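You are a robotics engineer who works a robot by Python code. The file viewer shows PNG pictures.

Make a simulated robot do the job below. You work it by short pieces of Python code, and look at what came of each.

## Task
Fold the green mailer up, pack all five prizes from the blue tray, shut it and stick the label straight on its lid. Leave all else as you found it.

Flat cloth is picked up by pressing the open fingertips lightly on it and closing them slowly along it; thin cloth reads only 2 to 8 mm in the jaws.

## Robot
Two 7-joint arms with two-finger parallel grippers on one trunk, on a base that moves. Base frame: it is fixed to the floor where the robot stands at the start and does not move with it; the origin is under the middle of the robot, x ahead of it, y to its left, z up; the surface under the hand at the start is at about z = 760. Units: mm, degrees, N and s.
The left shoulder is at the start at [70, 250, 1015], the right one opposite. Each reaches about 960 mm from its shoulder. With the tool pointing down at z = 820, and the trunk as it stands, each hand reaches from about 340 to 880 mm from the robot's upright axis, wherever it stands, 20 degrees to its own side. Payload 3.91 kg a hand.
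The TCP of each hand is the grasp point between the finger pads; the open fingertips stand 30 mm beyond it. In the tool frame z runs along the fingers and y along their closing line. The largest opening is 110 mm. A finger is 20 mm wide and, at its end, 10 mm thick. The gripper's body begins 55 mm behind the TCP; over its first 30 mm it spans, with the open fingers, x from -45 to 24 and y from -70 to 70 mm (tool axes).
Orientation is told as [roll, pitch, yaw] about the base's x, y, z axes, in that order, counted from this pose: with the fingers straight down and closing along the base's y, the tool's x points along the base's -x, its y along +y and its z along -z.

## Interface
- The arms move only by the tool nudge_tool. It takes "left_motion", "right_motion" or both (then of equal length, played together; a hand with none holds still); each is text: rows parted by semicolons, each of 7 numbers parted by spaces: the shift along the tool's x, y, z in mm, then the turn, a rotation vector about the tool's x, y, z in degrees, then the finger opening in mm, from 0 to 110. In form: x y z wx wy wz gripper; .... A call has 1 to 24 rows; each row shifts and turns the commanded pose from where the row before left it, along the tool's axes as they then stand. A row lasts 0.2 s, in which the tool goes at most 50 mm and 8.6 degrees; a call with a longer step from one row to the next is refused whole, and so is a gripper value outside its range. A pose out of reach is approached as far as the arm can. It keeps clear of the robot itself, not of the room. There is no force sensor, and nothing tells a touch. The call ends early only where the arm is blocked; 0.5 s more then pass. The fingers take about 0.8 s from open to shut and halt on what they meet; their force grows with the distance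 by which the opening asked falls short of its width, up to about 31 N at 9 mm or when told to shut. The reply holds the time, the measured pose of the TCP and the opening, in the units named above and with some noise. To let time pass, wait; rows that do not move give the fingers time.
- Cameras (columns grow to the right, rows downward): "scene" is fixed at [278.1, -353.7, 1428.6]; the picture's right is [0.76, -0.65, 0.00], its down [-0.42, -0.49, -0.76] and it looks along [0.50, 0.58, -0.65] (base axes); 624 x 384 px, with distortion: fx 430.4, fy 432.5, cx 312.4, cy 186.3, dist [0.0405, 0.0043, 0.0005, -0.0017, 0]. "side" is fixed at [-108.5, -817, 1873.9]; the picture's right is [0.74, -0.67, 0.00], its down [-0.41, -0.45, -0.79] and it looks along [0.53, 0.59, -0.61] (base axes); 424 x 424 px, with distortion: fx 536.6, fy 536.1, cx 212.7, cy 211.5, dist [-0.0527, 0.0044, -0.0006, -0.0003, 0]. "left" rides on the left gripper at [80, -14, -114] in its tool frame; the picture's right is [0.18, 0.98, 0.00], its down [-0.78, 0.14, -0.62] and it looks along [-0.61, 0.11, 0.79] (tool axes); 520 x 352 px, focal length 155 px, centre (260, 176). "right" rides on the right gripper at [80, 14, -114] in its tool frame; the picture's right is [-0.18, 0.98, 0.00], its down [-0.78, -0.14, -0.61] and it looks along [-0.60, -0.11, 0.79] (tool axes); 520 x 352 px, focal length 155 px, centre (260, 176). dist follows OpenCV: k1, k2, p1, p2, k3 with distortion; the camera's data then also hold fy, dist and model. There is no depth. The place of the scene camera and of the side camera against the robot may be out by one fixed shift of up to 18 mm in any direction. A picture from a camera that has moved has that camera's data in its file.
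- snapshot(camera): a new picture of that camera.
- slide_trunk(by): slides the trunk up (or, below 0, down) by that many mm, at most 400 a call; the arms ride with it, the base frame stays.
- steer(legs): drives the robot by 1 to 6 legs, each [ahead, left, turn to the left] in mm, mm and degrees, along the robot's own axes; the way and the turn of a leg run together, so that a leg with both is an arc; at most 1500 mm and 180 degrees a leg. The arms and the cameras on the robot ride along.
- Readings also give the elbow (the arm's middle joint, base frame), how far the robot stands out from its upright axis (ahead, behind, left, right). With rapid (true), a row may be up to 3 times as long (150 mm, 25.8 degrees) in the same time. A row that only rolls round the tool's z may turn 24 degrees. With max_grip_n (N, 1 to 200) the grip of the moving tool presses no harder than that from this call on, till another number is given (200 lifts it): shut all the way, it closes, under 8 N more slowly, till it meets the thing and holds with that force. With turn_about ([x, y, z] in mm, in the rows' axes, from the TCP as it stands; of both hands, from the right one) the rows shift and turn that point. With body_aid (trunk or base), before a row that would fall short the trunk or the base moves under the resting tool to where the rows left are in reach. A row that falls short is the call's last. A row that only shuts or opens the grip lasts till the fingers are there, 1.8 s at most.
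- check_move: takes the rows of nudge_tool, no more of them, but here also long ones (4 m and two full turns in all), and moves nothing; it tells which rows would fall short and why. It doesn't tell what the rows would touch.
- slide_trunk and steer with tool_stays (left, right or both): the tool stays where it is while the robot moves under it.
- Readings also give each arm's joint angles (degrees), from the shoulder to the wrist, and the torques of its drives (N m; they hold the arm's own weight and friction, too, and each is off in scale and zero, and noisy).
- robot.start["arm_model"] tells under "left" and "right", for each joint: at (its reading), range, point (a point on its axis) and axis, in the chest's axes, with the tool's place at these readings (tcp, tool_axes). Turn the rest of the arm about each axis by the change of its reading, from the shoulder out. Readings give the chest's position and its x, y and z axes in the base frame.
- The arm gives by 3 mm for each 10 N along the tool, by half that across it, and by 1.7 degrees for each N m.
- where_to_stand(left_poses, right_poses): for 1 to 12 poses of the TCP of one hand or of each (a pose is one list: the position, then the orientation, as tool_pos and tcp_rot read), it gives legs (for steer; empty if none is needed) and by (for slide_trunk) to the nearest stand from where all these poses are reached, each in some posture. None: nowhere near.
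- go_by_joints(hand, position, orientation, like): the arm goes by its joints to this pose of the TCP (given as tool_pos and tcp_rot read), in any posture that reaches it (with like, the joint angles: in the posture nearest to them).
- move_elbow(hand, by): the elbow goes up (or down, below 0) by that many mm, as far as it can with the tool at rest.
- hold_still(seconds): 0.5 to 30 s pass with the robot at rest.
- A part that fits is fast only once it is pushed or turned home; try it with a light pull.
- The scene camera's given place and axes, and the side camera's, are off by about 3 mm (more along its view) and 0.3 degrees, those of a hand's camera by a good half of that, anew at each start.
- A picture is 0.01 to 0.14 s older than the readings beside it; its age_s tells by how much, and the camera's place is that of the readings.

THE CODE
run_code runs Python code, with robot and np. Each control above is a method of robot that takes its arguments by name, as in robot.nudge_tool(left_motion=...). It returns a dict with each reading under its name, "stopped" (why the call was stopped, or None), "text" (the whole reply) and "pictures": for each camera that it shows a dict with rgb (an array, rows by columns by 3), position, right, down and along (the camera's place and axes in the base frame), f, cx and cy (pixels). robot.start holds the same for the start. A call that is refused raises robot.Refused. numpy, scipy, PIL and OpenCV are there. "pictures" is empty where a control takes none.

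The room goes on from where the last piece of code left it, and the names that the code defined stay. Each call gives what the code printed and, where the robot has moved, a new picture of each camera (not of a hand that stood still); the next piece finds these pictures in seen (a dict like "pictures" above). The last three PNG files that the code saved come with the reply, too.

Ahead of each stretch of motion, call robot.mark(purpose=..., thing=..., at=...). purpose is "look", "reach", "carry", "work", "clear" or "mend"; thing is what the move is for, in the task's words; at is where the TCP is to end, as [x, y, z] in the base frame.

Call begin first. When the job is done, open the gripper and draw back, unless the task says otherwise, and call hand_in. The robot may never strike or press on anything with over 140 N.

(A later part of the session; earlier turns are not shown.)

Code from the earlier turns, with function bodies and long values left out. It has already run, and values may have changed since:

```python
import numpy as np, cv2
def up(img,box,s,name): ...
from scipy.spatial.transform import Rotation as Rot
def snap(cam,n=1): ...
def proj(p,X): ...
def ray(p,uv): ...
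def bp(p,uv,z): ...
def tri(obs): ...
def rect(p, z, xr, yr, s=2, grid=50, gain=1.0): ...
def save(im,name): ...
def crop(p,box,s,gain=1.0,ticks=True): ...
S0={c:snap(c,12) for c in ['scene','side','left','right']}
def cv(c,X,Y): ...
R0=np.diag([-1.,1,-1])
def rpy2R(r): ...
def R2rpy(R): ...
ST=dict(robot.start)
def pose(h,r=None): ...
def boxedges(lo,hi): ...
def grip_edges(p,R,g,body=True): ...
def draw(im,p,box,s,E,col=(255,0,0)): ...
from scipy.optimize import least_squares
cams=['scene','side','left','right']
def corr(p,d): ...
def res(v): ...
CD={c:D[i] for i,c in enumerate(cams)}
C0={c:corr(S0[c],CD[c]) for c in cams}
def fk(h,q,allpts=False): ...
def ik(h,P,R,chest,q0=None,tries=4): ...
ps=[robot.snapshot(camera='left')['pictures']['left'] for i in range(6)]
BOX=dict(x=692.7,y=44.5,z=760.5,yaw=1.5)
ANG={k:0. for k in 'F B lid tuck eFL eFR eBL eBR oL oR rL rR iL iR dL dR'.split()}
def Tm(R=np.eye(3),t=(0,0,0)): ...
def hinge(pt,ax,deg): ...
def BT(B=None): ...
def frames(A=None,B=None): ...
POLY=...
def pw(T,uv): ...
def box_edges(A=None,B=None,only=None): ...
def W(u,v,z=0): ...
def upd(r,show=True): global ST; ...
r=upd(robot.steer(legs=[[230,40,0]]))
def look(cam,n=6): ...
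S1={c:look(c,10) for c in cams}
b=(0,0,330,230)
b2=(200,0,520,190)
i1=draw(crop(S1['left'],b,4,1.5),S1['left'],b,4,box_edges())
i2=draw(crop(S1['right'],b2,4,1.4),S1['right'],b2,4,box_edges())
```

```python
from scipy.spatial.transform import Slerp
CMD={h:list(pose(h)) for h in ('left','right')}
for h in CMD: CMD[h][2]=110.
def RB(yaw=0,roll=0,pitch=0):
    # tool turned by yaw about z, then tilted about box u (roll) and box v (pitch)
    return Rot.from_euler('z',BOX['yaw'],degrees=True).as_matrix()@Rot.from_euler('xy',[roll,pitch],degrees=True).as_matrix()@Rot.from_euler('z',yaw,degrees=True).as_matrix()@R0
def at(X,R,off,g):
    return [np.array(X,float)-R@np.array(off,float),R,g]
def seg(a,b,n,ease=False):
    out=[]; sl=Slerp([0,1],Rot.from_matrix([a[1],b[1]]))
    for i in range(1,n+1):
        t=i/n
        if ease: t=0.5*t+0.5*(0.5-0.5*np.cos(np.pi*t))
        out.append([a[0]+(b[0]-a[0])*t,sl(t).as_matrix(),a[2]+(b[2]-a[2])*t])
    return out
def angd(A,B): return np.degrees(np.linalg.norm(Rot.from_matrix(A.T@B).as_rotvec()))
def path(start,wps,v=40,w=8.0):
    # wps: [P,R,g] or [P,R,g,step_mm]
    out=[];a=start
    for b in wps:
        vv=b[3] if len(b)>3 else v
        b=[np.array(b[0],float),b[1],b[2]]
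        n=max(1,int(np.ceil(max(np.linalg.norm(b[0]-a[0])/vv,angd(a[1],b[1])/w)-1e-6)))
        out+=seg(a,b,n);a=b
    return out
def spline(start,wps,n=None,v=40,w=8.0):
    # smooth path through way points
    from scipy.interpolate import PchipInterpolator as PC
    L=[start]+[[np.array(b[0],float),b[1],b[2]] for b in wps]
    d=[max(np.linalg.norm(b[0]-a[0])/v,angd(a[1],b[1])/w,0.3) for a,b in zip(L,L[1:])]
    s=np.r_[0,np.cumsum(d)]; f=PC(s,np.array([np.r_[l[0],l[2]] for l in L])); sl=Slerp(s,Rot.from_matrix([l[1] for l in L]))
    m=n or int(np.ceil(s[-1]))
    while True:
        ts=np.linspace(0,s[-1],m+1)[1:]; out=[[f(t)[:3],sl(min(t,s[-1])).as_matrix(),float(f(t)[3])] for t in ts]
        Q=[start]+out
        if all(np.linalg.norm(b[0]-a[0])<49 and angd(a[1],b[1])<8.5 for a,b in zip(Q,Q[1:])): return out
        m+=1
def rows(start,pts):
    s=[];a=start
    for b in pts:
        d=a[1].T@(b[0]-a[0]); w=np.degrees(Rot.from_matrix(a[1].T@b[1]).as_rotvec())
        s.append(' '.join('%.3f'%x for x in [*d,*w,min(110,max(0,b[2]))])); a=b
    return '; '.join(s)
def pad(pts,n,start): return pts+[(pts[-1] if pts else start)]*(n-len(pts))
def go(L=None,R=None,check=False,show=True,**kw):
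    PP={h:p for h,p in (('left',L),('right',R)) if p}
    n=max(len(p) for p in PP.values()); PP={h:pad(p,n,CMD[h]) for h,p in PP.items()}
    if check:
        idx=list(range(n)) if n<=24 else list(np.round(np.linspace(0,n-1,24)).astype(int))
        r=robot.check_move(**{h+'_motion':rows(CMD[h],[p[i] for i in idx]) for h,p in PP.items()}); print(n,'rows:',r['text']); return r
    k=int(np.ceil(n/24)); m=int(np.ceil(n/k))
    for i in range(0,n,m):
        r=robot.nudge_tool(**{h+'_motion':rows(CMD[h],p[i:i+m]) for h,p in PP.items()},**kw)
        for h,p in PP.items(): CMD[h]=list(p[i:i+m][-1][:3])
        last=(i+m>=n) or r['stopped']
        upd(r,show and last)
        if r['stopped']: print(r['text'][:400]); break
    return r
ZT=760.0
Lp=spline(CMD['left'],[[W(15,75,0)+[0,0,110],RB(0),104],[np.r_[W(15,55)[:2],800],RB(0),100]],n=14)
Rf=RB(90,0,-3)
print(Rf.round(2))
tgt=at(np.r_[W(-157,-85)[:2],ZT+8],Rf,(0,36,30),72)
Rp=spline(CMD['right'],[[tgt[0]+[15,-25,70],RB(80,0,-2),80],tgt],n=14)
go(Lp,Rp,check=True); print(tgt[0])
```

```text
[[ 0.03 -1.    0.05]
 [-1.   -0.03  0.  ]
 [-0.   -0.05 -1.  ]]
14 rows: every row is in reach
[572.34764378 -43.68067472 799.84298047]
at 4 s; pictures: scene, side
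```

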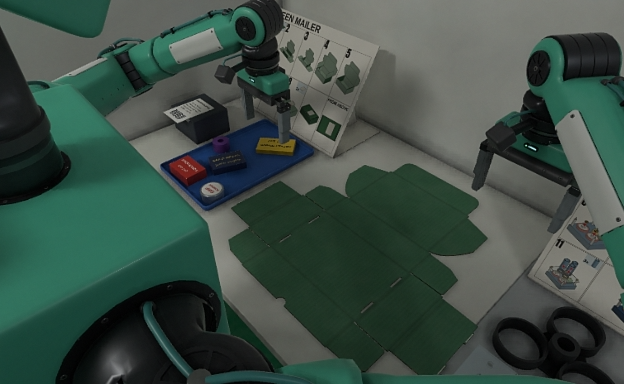

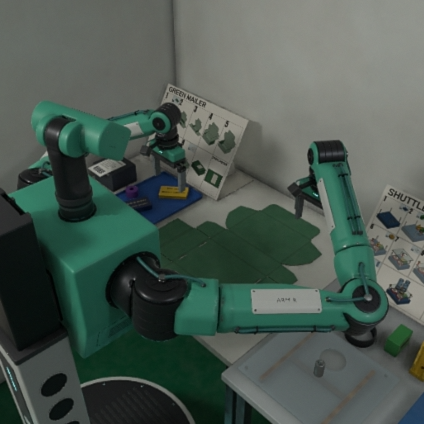

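```python
robot.mark(purpose='reach',thing='green mailer: floor panel and front wall edge',at=list(tgt[0].round(0)))
r=go(Lp,Rp)
print(r['left_joint torques'],r['right_joint torques'],r['chest position'])
def view(names,gain=1.5,model=True,grip=(),fn='a.png',boxes=None,s=None,n=4,only=None):
    global V
    ims=[]; V=globals().get('V',{})
    for c in names:
        p=look(c,n); V[c]=p
        b=(boxes or {}).get(c) or {'left':(0,0,520,240),'right':(0,0,520,240),'scene':(200,90,520,384),'side':(130,150,340,340)}[c]
        ss=s or 1400/(b[2]-b[0]) if c in('left','right') or len(names)==1 else s or 700/(b[2]-b[0])
        im=crop(p,b,ss,gain*(1.15 if c in('scene','side') else 1))
        if model: draw(im,p,b,ss,box_edges(only=only))
        for h in grip: draw(im,p,b,ss,grip_edges(*pose(h),body=False),(0,255,255))
        ims.append(im)
    if names[0] in ('left','right'):
        w=min(i.shape[1] for i in ims); save(np.vstack([i[:,:w] for i in ims]),fn)
    else:
        h=min(i.shape[0] for i in ims); save(np.hstack([i[:h] for i in ims]),fn)
view(['left','right'])
```

```text
t 7.2 stopped None
 l [705.8, 97.6, 797.9] [0.0, -0.2, 1.4] g100.1 q[74, 29, -88, 112, 74, -90, 85] err [-0.5 -2.3 -2.1] [ 0.  -0.2 -0.1]
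 r [571.5, -43.2, 798.5] [-3.1, -0.2, 91.5] g71.7 q[74, 32, -96, 136, 67, -90, 12] err [-0.8  0.5 -1.3] [ 0.2 -0.1 -0. ]
[22.58, 0.2, 9.19, 2.36, 0.08, 0.27, 0.19] [19.08, 1.83, 7.52, 3.51, -0.03, -0.22, 0.08] [226.5, 37.3, 1096.9]
at 7 s; pictures: scene, right, left, side, a.png
```

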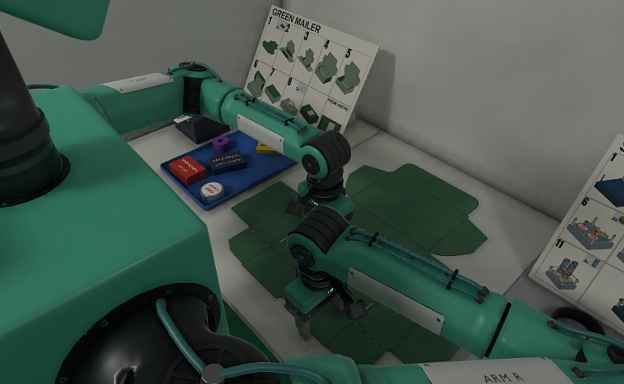

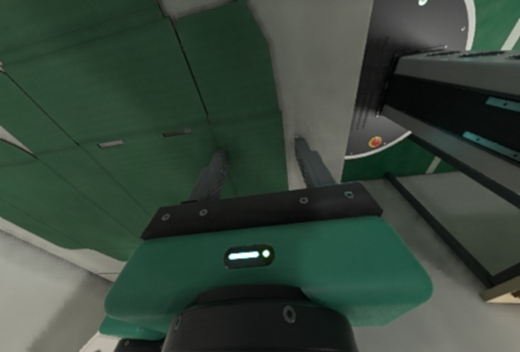

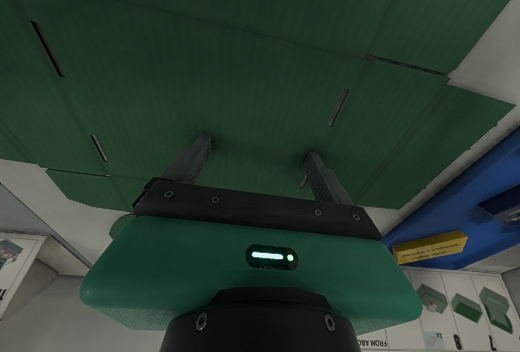

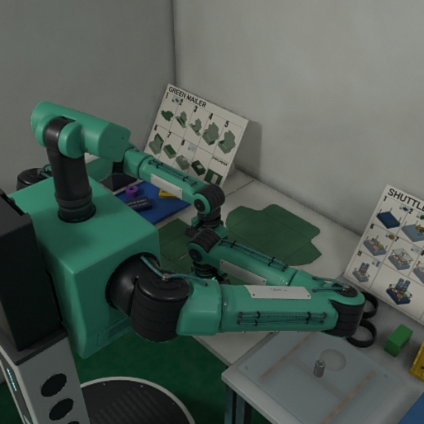

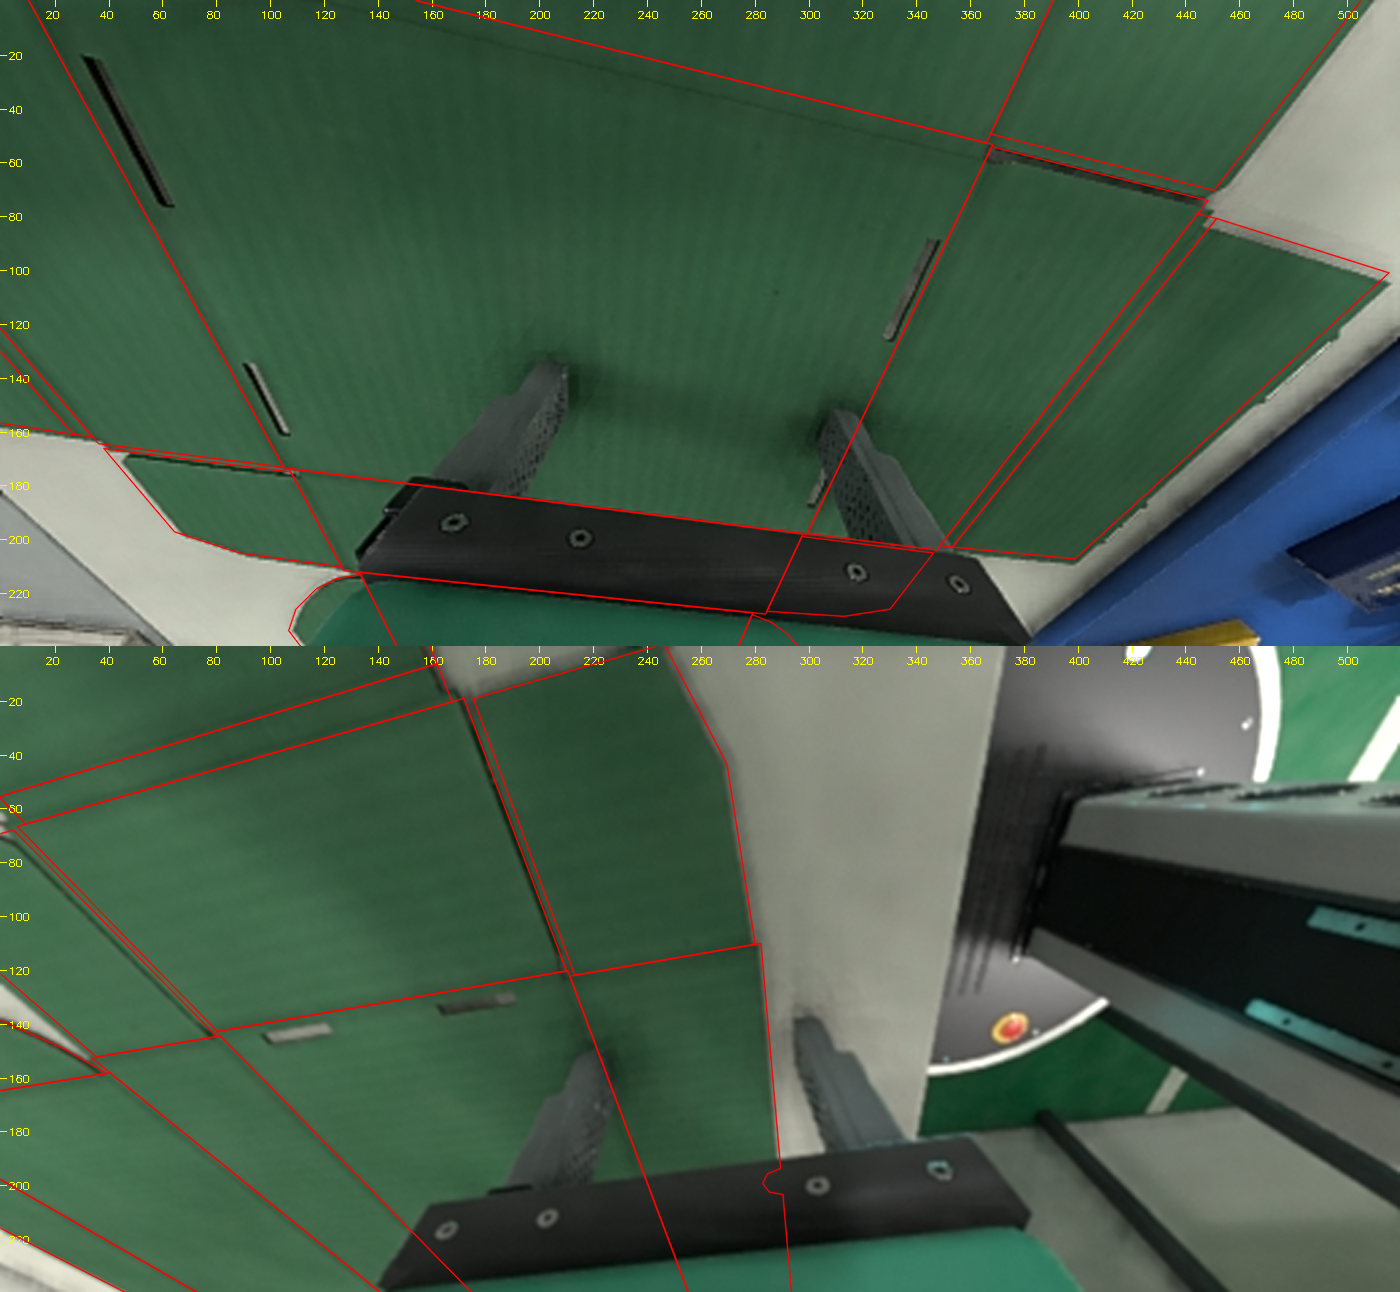

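```python
def sync(*hs):
    for h in hs:
        p,R,g=pose(h); CMD[h]=[p,R,CMD[h][2]]
sync('left','right')
def tip(h,off): 
    p,R,g=pose(h); return p+R@np.array(off(g) if callable(off) else off,float)
robot.mark(purpose='work',thing='green mailer: hold floor panel down',at=[706,100,790])
Lt=[np.r_[CMD['left'][0][:2],785.5],RB(0),100]
Rt=at(np.r_[W(-155,-85)[:2],ZT-0.8],Rf,(0,46,30),72); Rt[0][:2]=at(W(-155,-85),Rf,(0,36,30),72)[0][:2]
r=go(seg(CMD['left'],Lt,3),seg(CMD['right'],Rt,3))
print(r['left_joint torques'],r['right_joint torques'],r['chest position'])
print(tip('left',(0,0,30)),tip('right',(0,46,30)))
view(['right'],boxes={'right':(200,90,360,200)},gain=2)
```

```text
t 8.2 stopped None
 l [706.6, 99.7, 793.2] [0.1, -0.1, 1.4] g100.0 q[73, 29, -88, 112, 74, -89, 84] err [0.8 2.1 7.7] [ 0.1 -0.1 -0.1]
 r [574.9, -43.5, 792.4] [-2.9, -0.3, 91.5] g71.7 q[73, 32, -96, 135, 66, -90, 12] err [0.6 0.1 0.8] [0.3 0.1 0. ]
[17.91, 0.44, 4.74, -0.76, -0.12, 0.43, 0.37] [17.75, 1.56, 7.11, 2.51, -0.06, -0.17, 0.06] [226.7, 38.2, 1097.1]
[706.65106488  99.75362348 763.20009139] [530.48749497 -44.49386114 760.11158665]
at 8 s; pictures: scene, right, left, side, a.png
```

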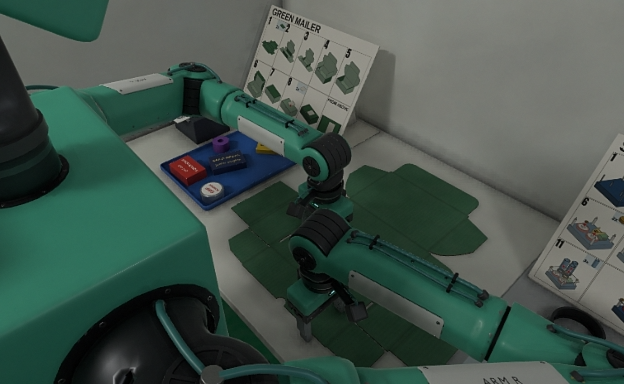

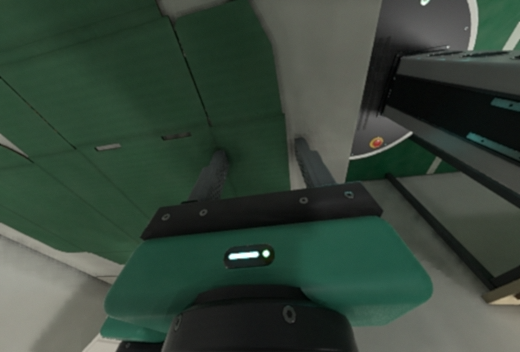

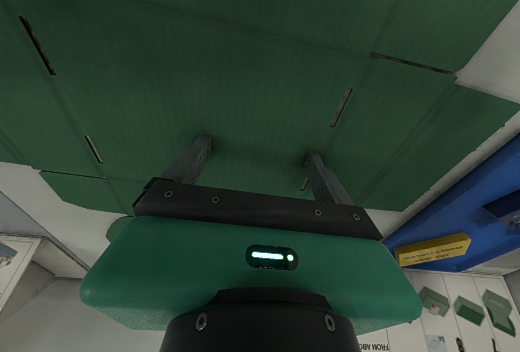

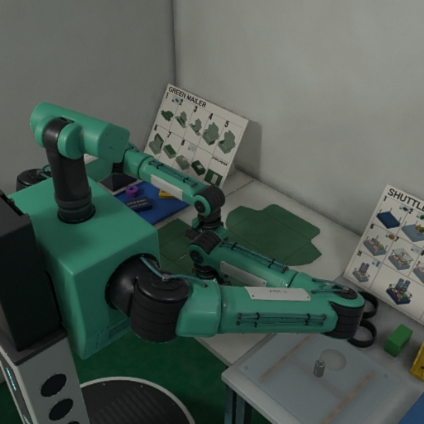

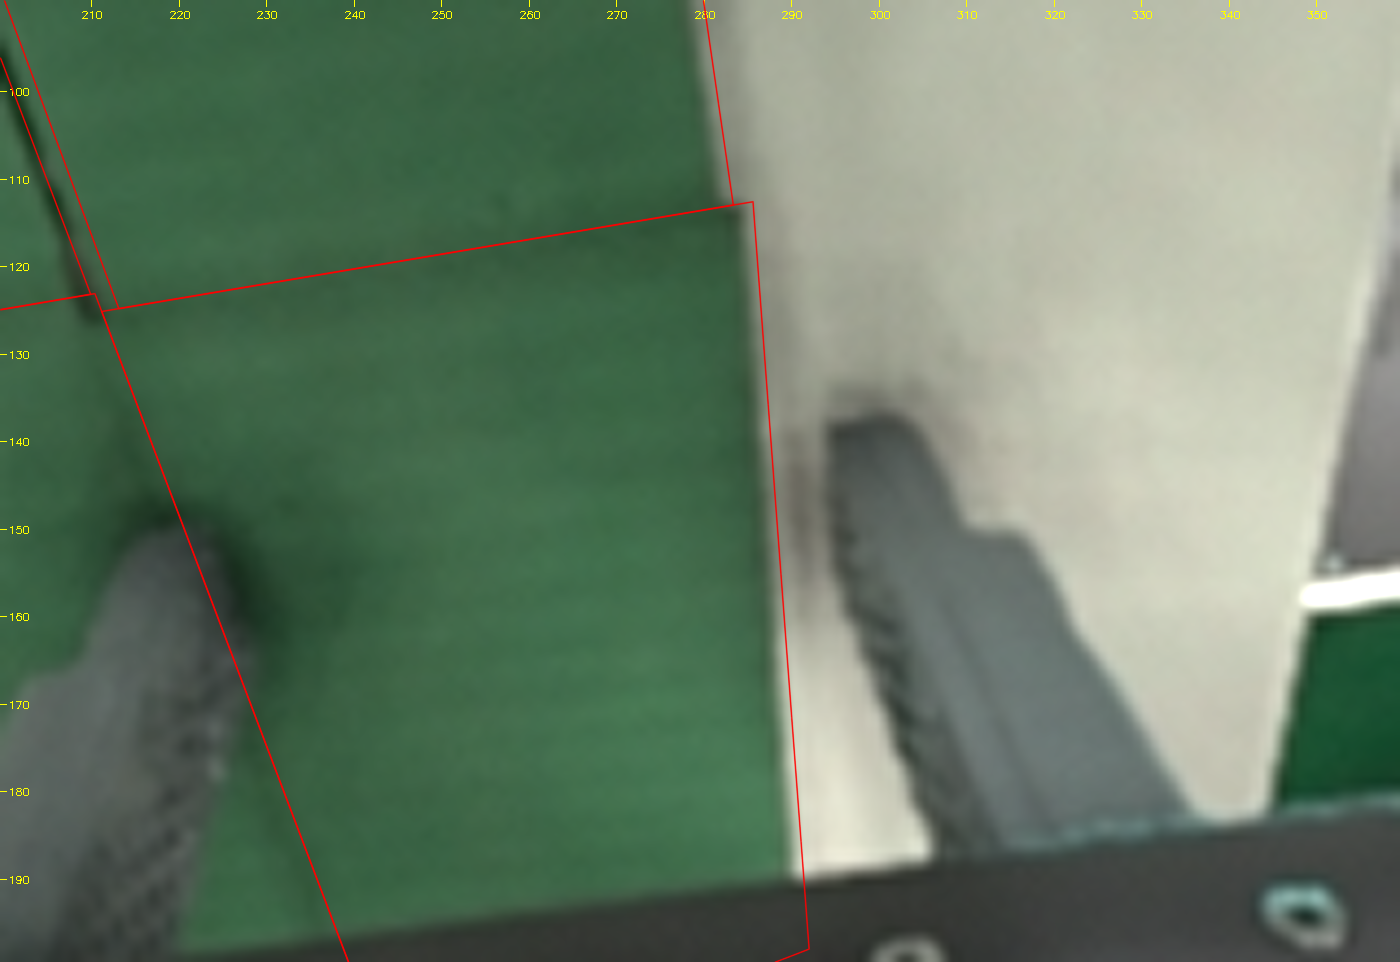

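```python
BOX['x']+=1.5; BOX['z']=761.5
robot.mark(purpose='work',thing='green mailer: front wall',at=[575,-44,792])
p,R,g=CMD['right']
r=go(None,[[p,R,48]],max_grip_n=4)
print(r['right_joint torques'])
view(['right'],boxes={'right':(200,90,360,200)},gain=2)
```

```text
t 10.0 stopped None
 l [706.8, 100.3, 792.7] [-0.1, -0.2, 1.9] g100.0 q[73, 29, -88, 112, 74, -89, 84] err [1.  2.7 7.2] [-0.1 -0.2  0.4]
 r [572.1, -44.6, 792.5] [-2.8, 0.5, 91.6] g51.0 q[73, 32, -96, 134, 67, -90, 12] err [-2.2 -1.   0.9] [-0.5  0.2  0.1]
[19.96, 2.71, 7.93, 0.58, -1.17, 0.08, 0.08]
at 10 s; pictures: scene, right, side, a.png
```

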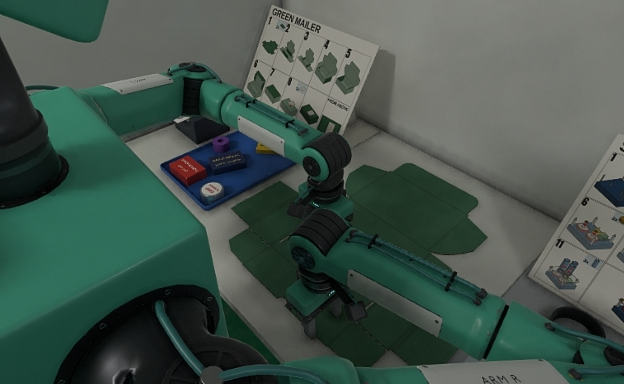

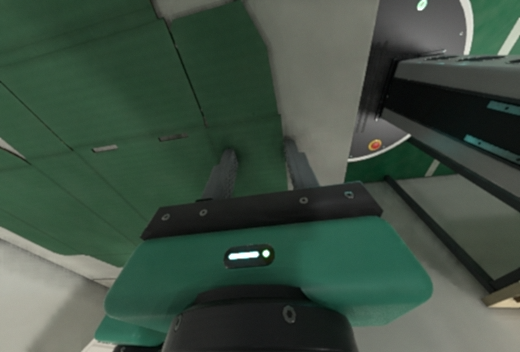

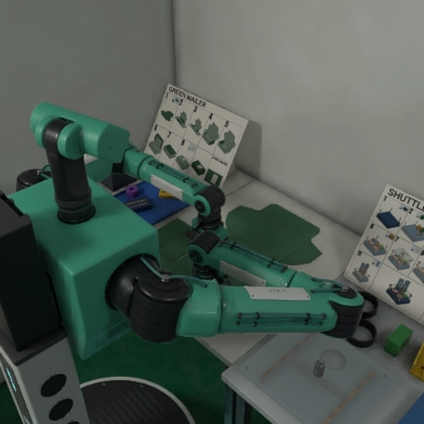

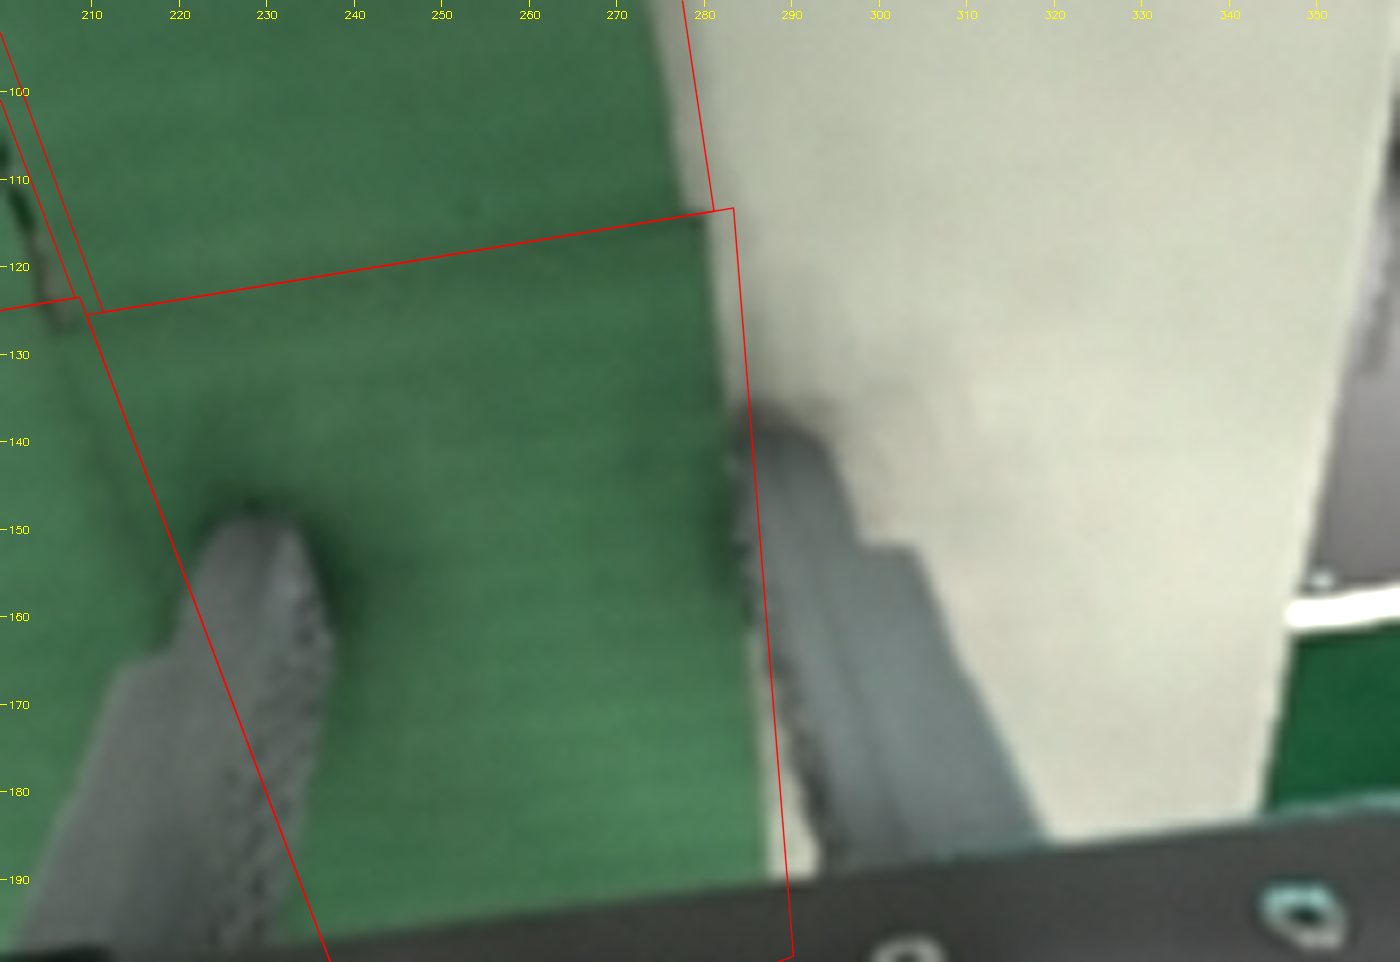

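```python
U=BT()[:3,0]; Vv=BT()[:3,1]; Z=np.array([0,0,1.])
P0=CMD['right'][0].copy()
def arcF(th): return P0+U*71*(1-np.cos(np.radians(th)))+Z*71*np.sin(np.radians(th))
robot.mark(purpose='work',thing='green mailer: fold front wall up',at=list(arcF(40).round(0)))
r=go(None,[[arcF(t),Rf,48] for t in (4,10,17,25,33,40)],max_grip_n=4)
print(r['right_joint torques'])
ANG['F']=40
view(['right','left'])
```

```text
t 12.4 stopped None
 l [707.1, 100.4, 792.7] [-0.1, -0.2, 2.0] g100.0 q[73, 29, -88, 112, 74, -90, 85] err [1.3 2.8 7.2] [-0.1 -0.2  0.5]
 r [588.8, -42.6, 835.7] [-3.0, 0.0, 91.5] g47.1 q[78, 32, -91, 134, 74, -92, 11] err [-2.2  0.6 -1.5] [-0.  0.  0.]
[18.37, 0.97, 7.81, 2.38, -0.13, -0.02, 0.14]
at 12 s; pictures: scene, right, side, a.png
```

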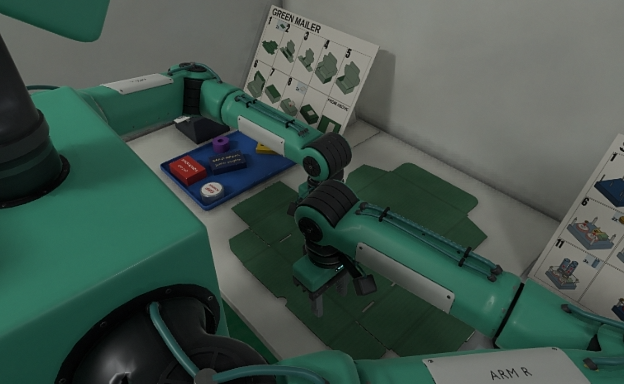

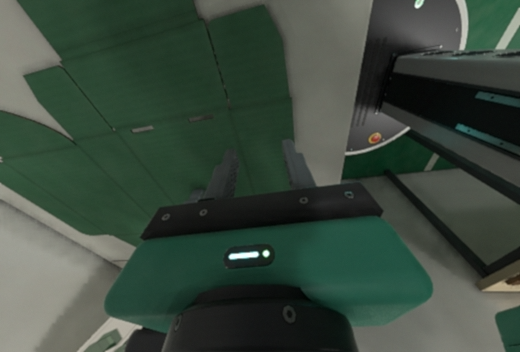

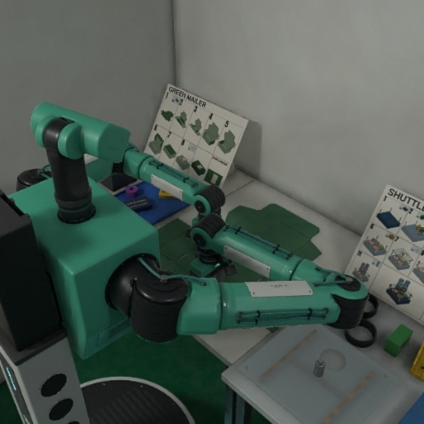

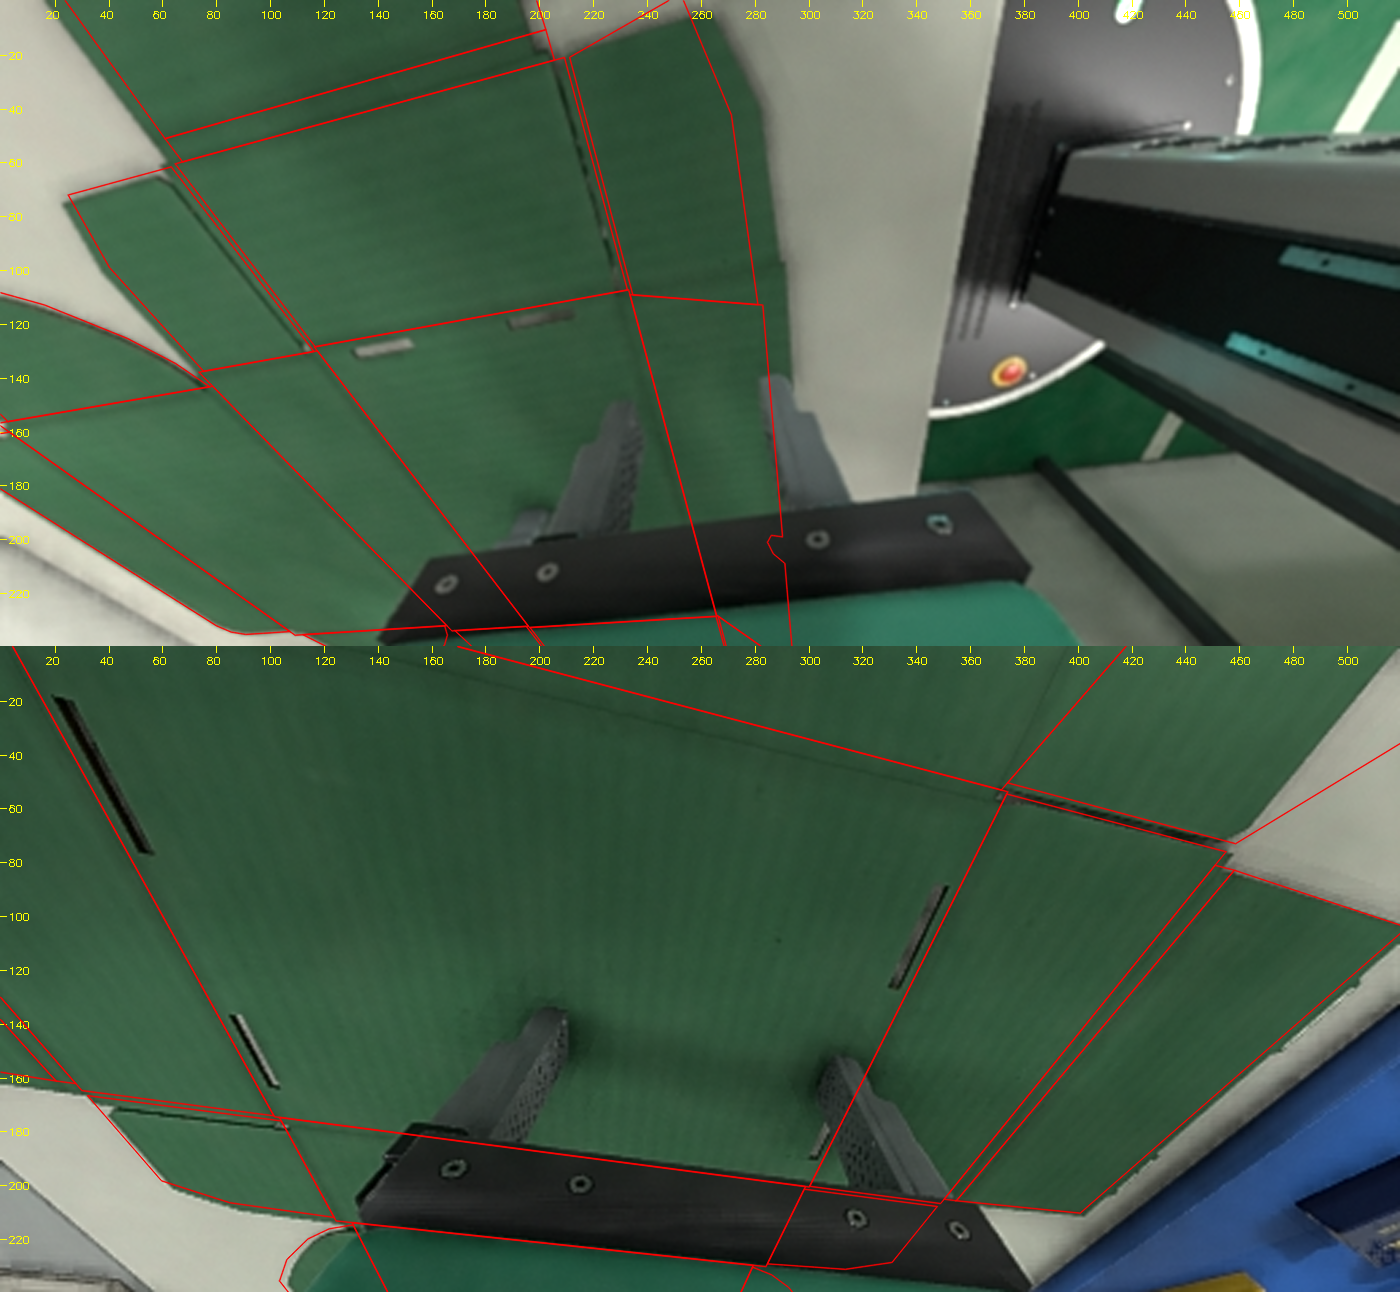

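```python
ANG['F']=0
def gmask(p):
    a=np.asarray(p['rgb'],np.float32); return (a[...,1]-0.5*(a[...,0]+a[...,2]))/(a.sum(-1)/3+8)
def fitpts(obs,freeB=('x','y','yaw'),freeA=(),show=True,prior=None):
    # obs: (picture, panel, (u,v), pixel)
    def f(v):
        B=dict(BOX);A=dict(ANG)
        for k,x in zip(freeB,v): B[k]=x
        for k,x in zip(freeA,v[len(freeB):]): A[k]=x
        T=frames(A,B); r=[proj(p,pw(T[k],uv))-np.array(px) for p,k,uv,px in obs]
        return np.r_[np.concatenate(r),(v-v0)*0.003]
    v0=np.array([BOX.get(k,0) for k in freeB]+[ANG[k] for k in freeA],float)
    s=least_squares(f,v0,loss='soft_l1')
    for k,x in zip(freeB,s.x): BOX[k]=x
    for k,x in zip(freeA,s.x[len(freeB):]): ANG[k]=x
    if show: print({k:round(BOX[k],1) for k in freeB},{k:round(ANG[k],1) for k in freeA},'res',s.fun[:2*len(obs)].round(1))
V['scene']=look('scene',8)
b=(220,170,480,384); i1=draw(crop(V['scene'],b,6,2),V['scene'],b,6,box_edges()); save(i1,'a.png')
b=(170,0,330,200); save(draw(crop(V['right'],b,6,2),V['right'],b,6,box_edges()),'b.png')
```

```text
at 12 s; pictures: a.png, b.png
```

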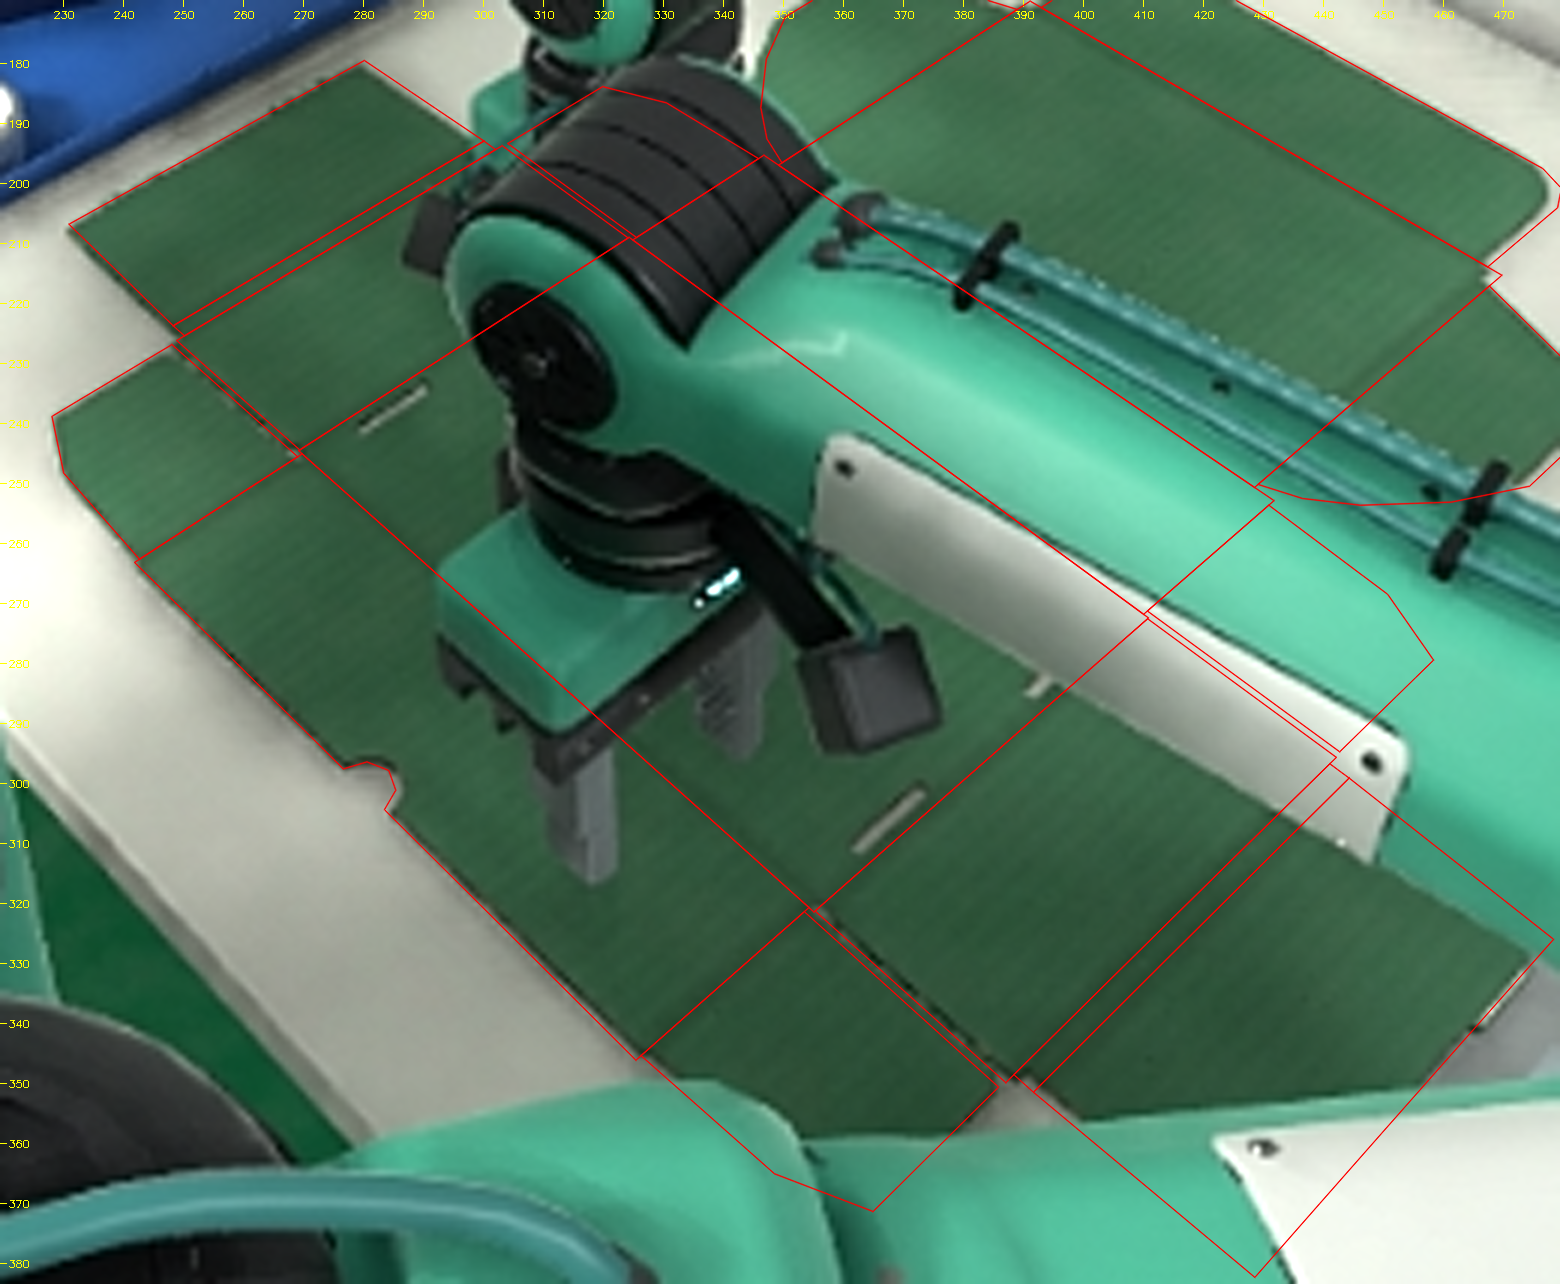

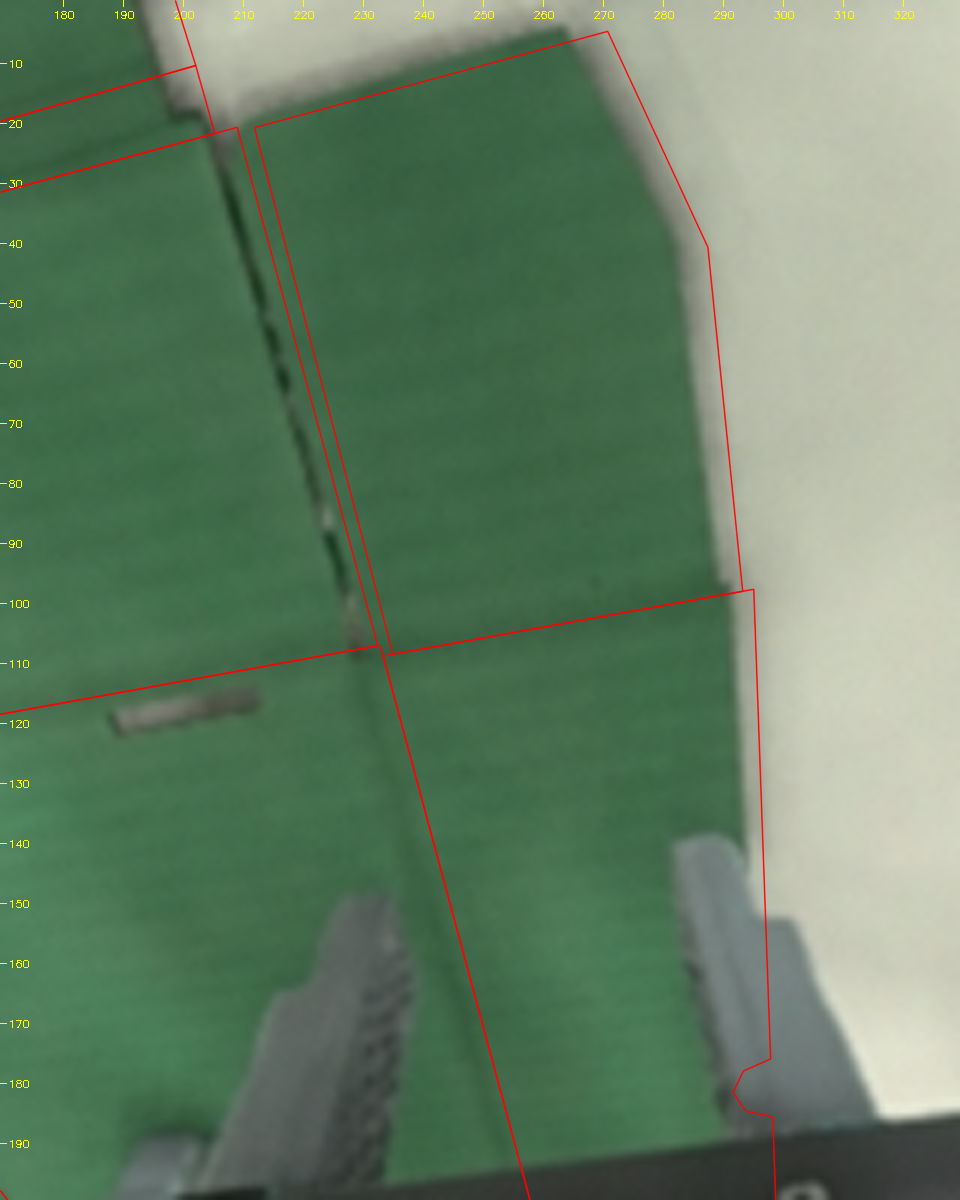

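```python
obs=[(V['right'],'F',(-151,-121),(170+733/6-.5,585/6-.5)),(V['right'],'floor',(-80,-123),(170+358/6-.5,655/6-.5)),(V['right'],'eFR',(-134,-195),(170+567/6-.5,28/6-.5)),
(V['scene'],'eFL',(-134,195),(220+52/6-.5,170+418/6-.5)),(V['scene'],'iL',(73,274),(220+357/6-.5,170+63/6-.5)),(V['scene'],'F',(-151,-10),(220+388/6-.5,170+808/6-.5)),(V['scene'],'tuck',(306.5,-107),(220+1480/6-.5,170+268/6-.5))]
fitpts(obs)
# right hand: take the standing offset between my commanded pose and the readings out
CMD['right'][0]=CMD['right'][0]+np.array([-1.2,0.3,-1.2]); CMD['left'][0]=CMD['left'][0]+np.array([0.6,1.8,0])
U=BT()[:3,0]; Vv=BT()[:3,1]
Rf=RB(90,0,-3)
def padF(u,v,z,g,R): # near pad's lower edge at box (u,v), height z
    return at(np.r_[W(u,v)[:2],z],R,(0,g/2,30),g)
robot.mark(purpose='mend',thing='green mailer: front wall edge',at=list(padF(-151,-42,760,70,Rf)[0].round(0)))
Rp=spline(CMD['right'],[padF(-156,-50,775,66,Rf),padF(-156,-42,760.0,70,Rf)],n=5)+[padF(-150,-42,760.0,70,Rf),padF(-143,-42,760.0,70,Rf)]
Lp=[[CMD['left'][0]-[0,0,2],CMD['left'][1],100]]
r=go(Lp,Rp,max_grip_n=200)
print(r['right_joint torques'],tip('right',lambda g:(0,g/2,30)))
Va={c:look(c,6) for c in ('right','scene')}
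r=go(None,[padF(-143,-42,764,70,Rf),padF(-142.5,-42,769,70,Rf)])
print(r['right_joint torques'],tip('right',lambda g:(0,g/2,30)))
Vb={c:look(c,6) for c in ('right','scene')}
b=(230,60,330,200); b2=(260,270,350,350)
save(np.hstack([crop(Va['right'],b,7,2),crop(Vb['right'],b,7,2)]),'a.png')
save(np.hstack([crop(Va['scene'],b2,8,2),crop(Vb['scene'],b2,8,2)]),'b.png')
```

```text
{'x': np.float64(696.3), 'y': np.float64(45.5), 'yaw': np.float64(2.4)} {} res [-0.3 -0.   0.3 -1.4  0.5  0.3 -0.1  0.1  0.  -0.5  0.8 -0.1 -0.  -2.3]
t 14.2 stopped None
 l [707.9, 98.8, 792.9] [0.0, -0.2, 2.0] g99.5 q[73, 29, -88, 112, 74, -89, 85] err [ 1.5 -0.6  9.4] [ 0.  -0.2  0.5]
 r [585.8, -2.5, 792.6] [-2.4, 0.4, 92.4] g71.5 q[74, 25, -96, 129, 69, -90, 12] err [-2.7 -1.5  0.8] [-0.4  0.6  0. ]
[21.71, 1.08, 8.75, 0.17, -1.7, 0.19, 0.07] [551.3770581   -4.16264704 761.1300274 ]
t 15.2 stopped None
 l [707.9, 98.8, 792.9] [0.0, -0.2, 2.0] g99.5 q[73, 29, -88, 112, 74, -89, 85] err [ 1.5 -0.6  9.4] [ 0.  -0.2  0.5]
 r [588.2, -0.8, 802.5] [-2.8, 0.3, 92.3] g70.5 q[75, 25, -95, 129, 70, -91, 12] err [-0.8  0.2  1.7] [-0.3  0.2 -0.1]
[18.96, 1.55, 7.69, 2.93, -0.2, 0.06, 0.1] [554.49141798  -2.31991775 770.81429584]
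at 15 s; pictures: scene, right, side, a.png, b.png
```

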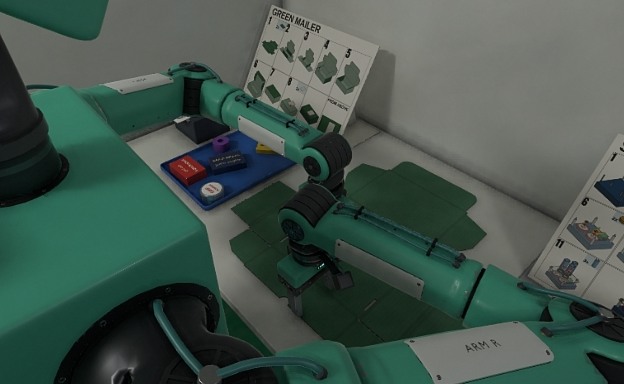

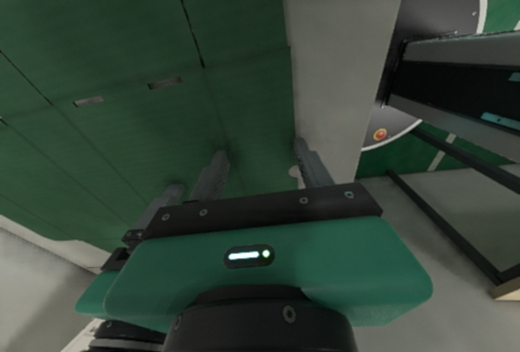

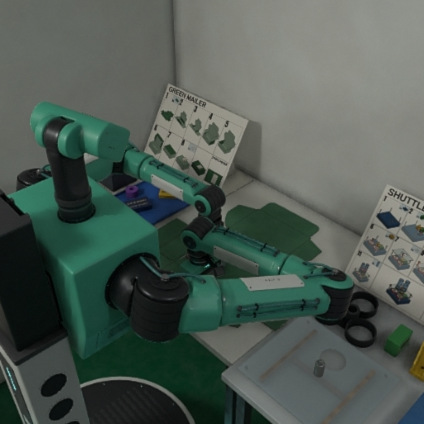

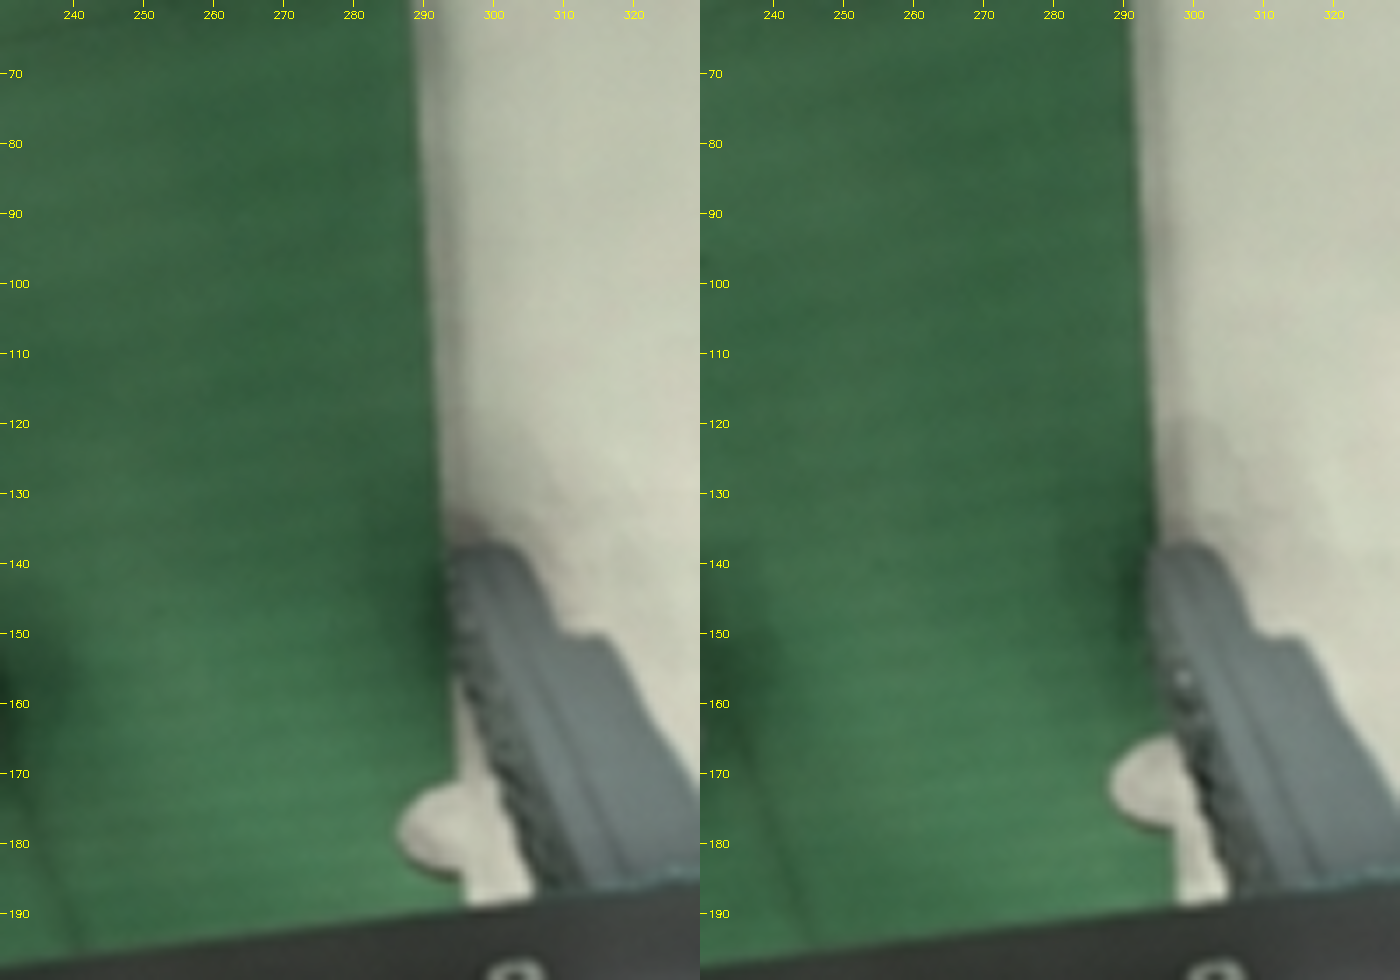

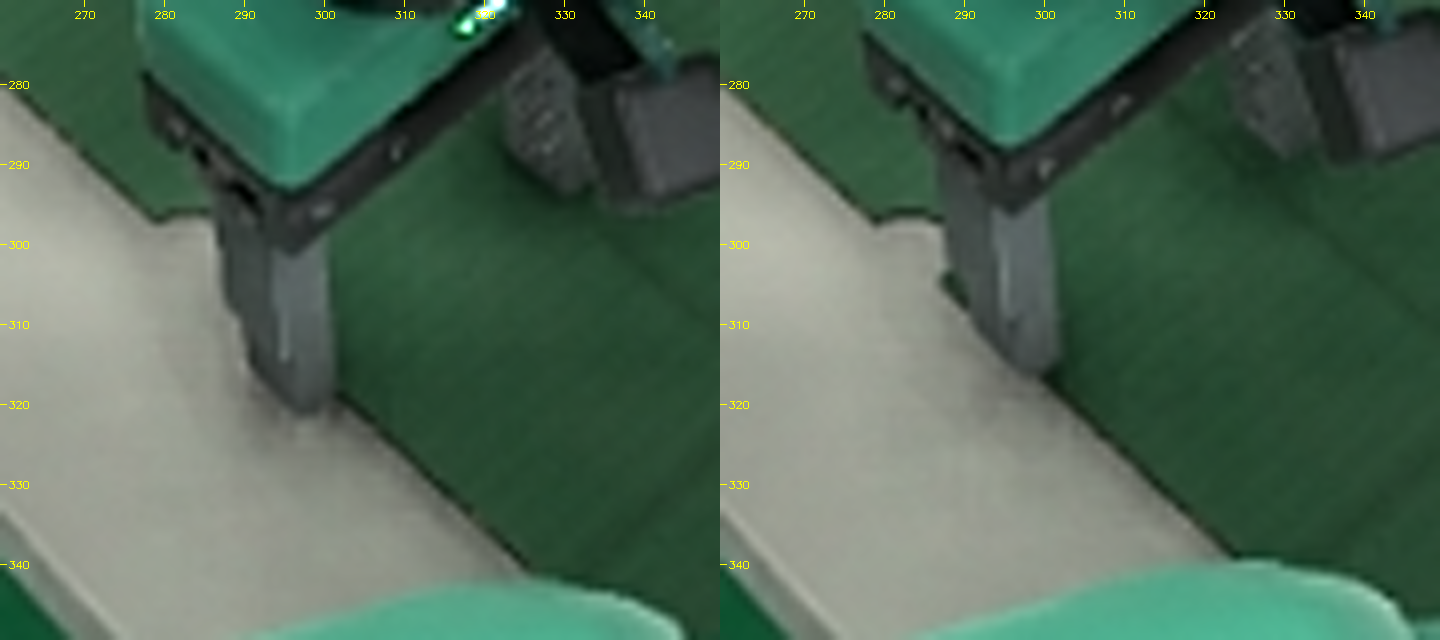

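```python
def ride(r0,r1,hs=('left','right')):
    # carry the commanded poses along with a base or trunk move
    for h in hs:
        p0,A0,_=pose(h,r0); p1,A1,_=pose(h,r1)
        dz=Rot.from_matrix(A1@A0.T).as_rotvec()[2]; Rz=Rot.from_rotvec([0,0,dz]).as_matrix()
        CMD[h]=[p1+Rz@(CMD[h][0]-p0),Rz@CMD[h][1],CMD[h][2]]
robot.mark(purpose='work',thing='green mailer: slide its front over the table edge',at=[533,99,792])
r0=ST
r=robot.steer(legs=[[-175,0,0]])
ride(r0,r); upd(r); print(r['robot x, y, heading'],r['left_joint torques'])
BOX['x']+=4+(r['left_tool_pos'][0]-r0['left_tool_pos'][0])
view(['right','left'])
view(['scene'],fn='b.png',boxes={'scene':(120,150,440,384)})
```

```text
t 17.2 stopped stopped in leg 1: the robot was blocked; the commanded pose is now the measured one
 l [685.9, 99.6, 796.1] [0.0, -0.2, 1.9] g99.9 q[74, 29, -88, 112, 74, -90, 84] err [ 1.5 -0.6  9.4] [ 0.  -0.2  0.5]
 r [564.6, -0.9, 802.0] [-2.9, 0.1, 92.2] g70.5 q[75, 25, -95, 129, 69, -91, 12] err [-0.8  0.2  1.7] [-0.1  0.1 -0.1]
[196.0, 38.0, -0.2] [24.16, -0.15, 9.27, 1.83, 0.09, 0.26, 0.2]
at 17 s; pictures: scene, right, left, side, a.png, b.png
```

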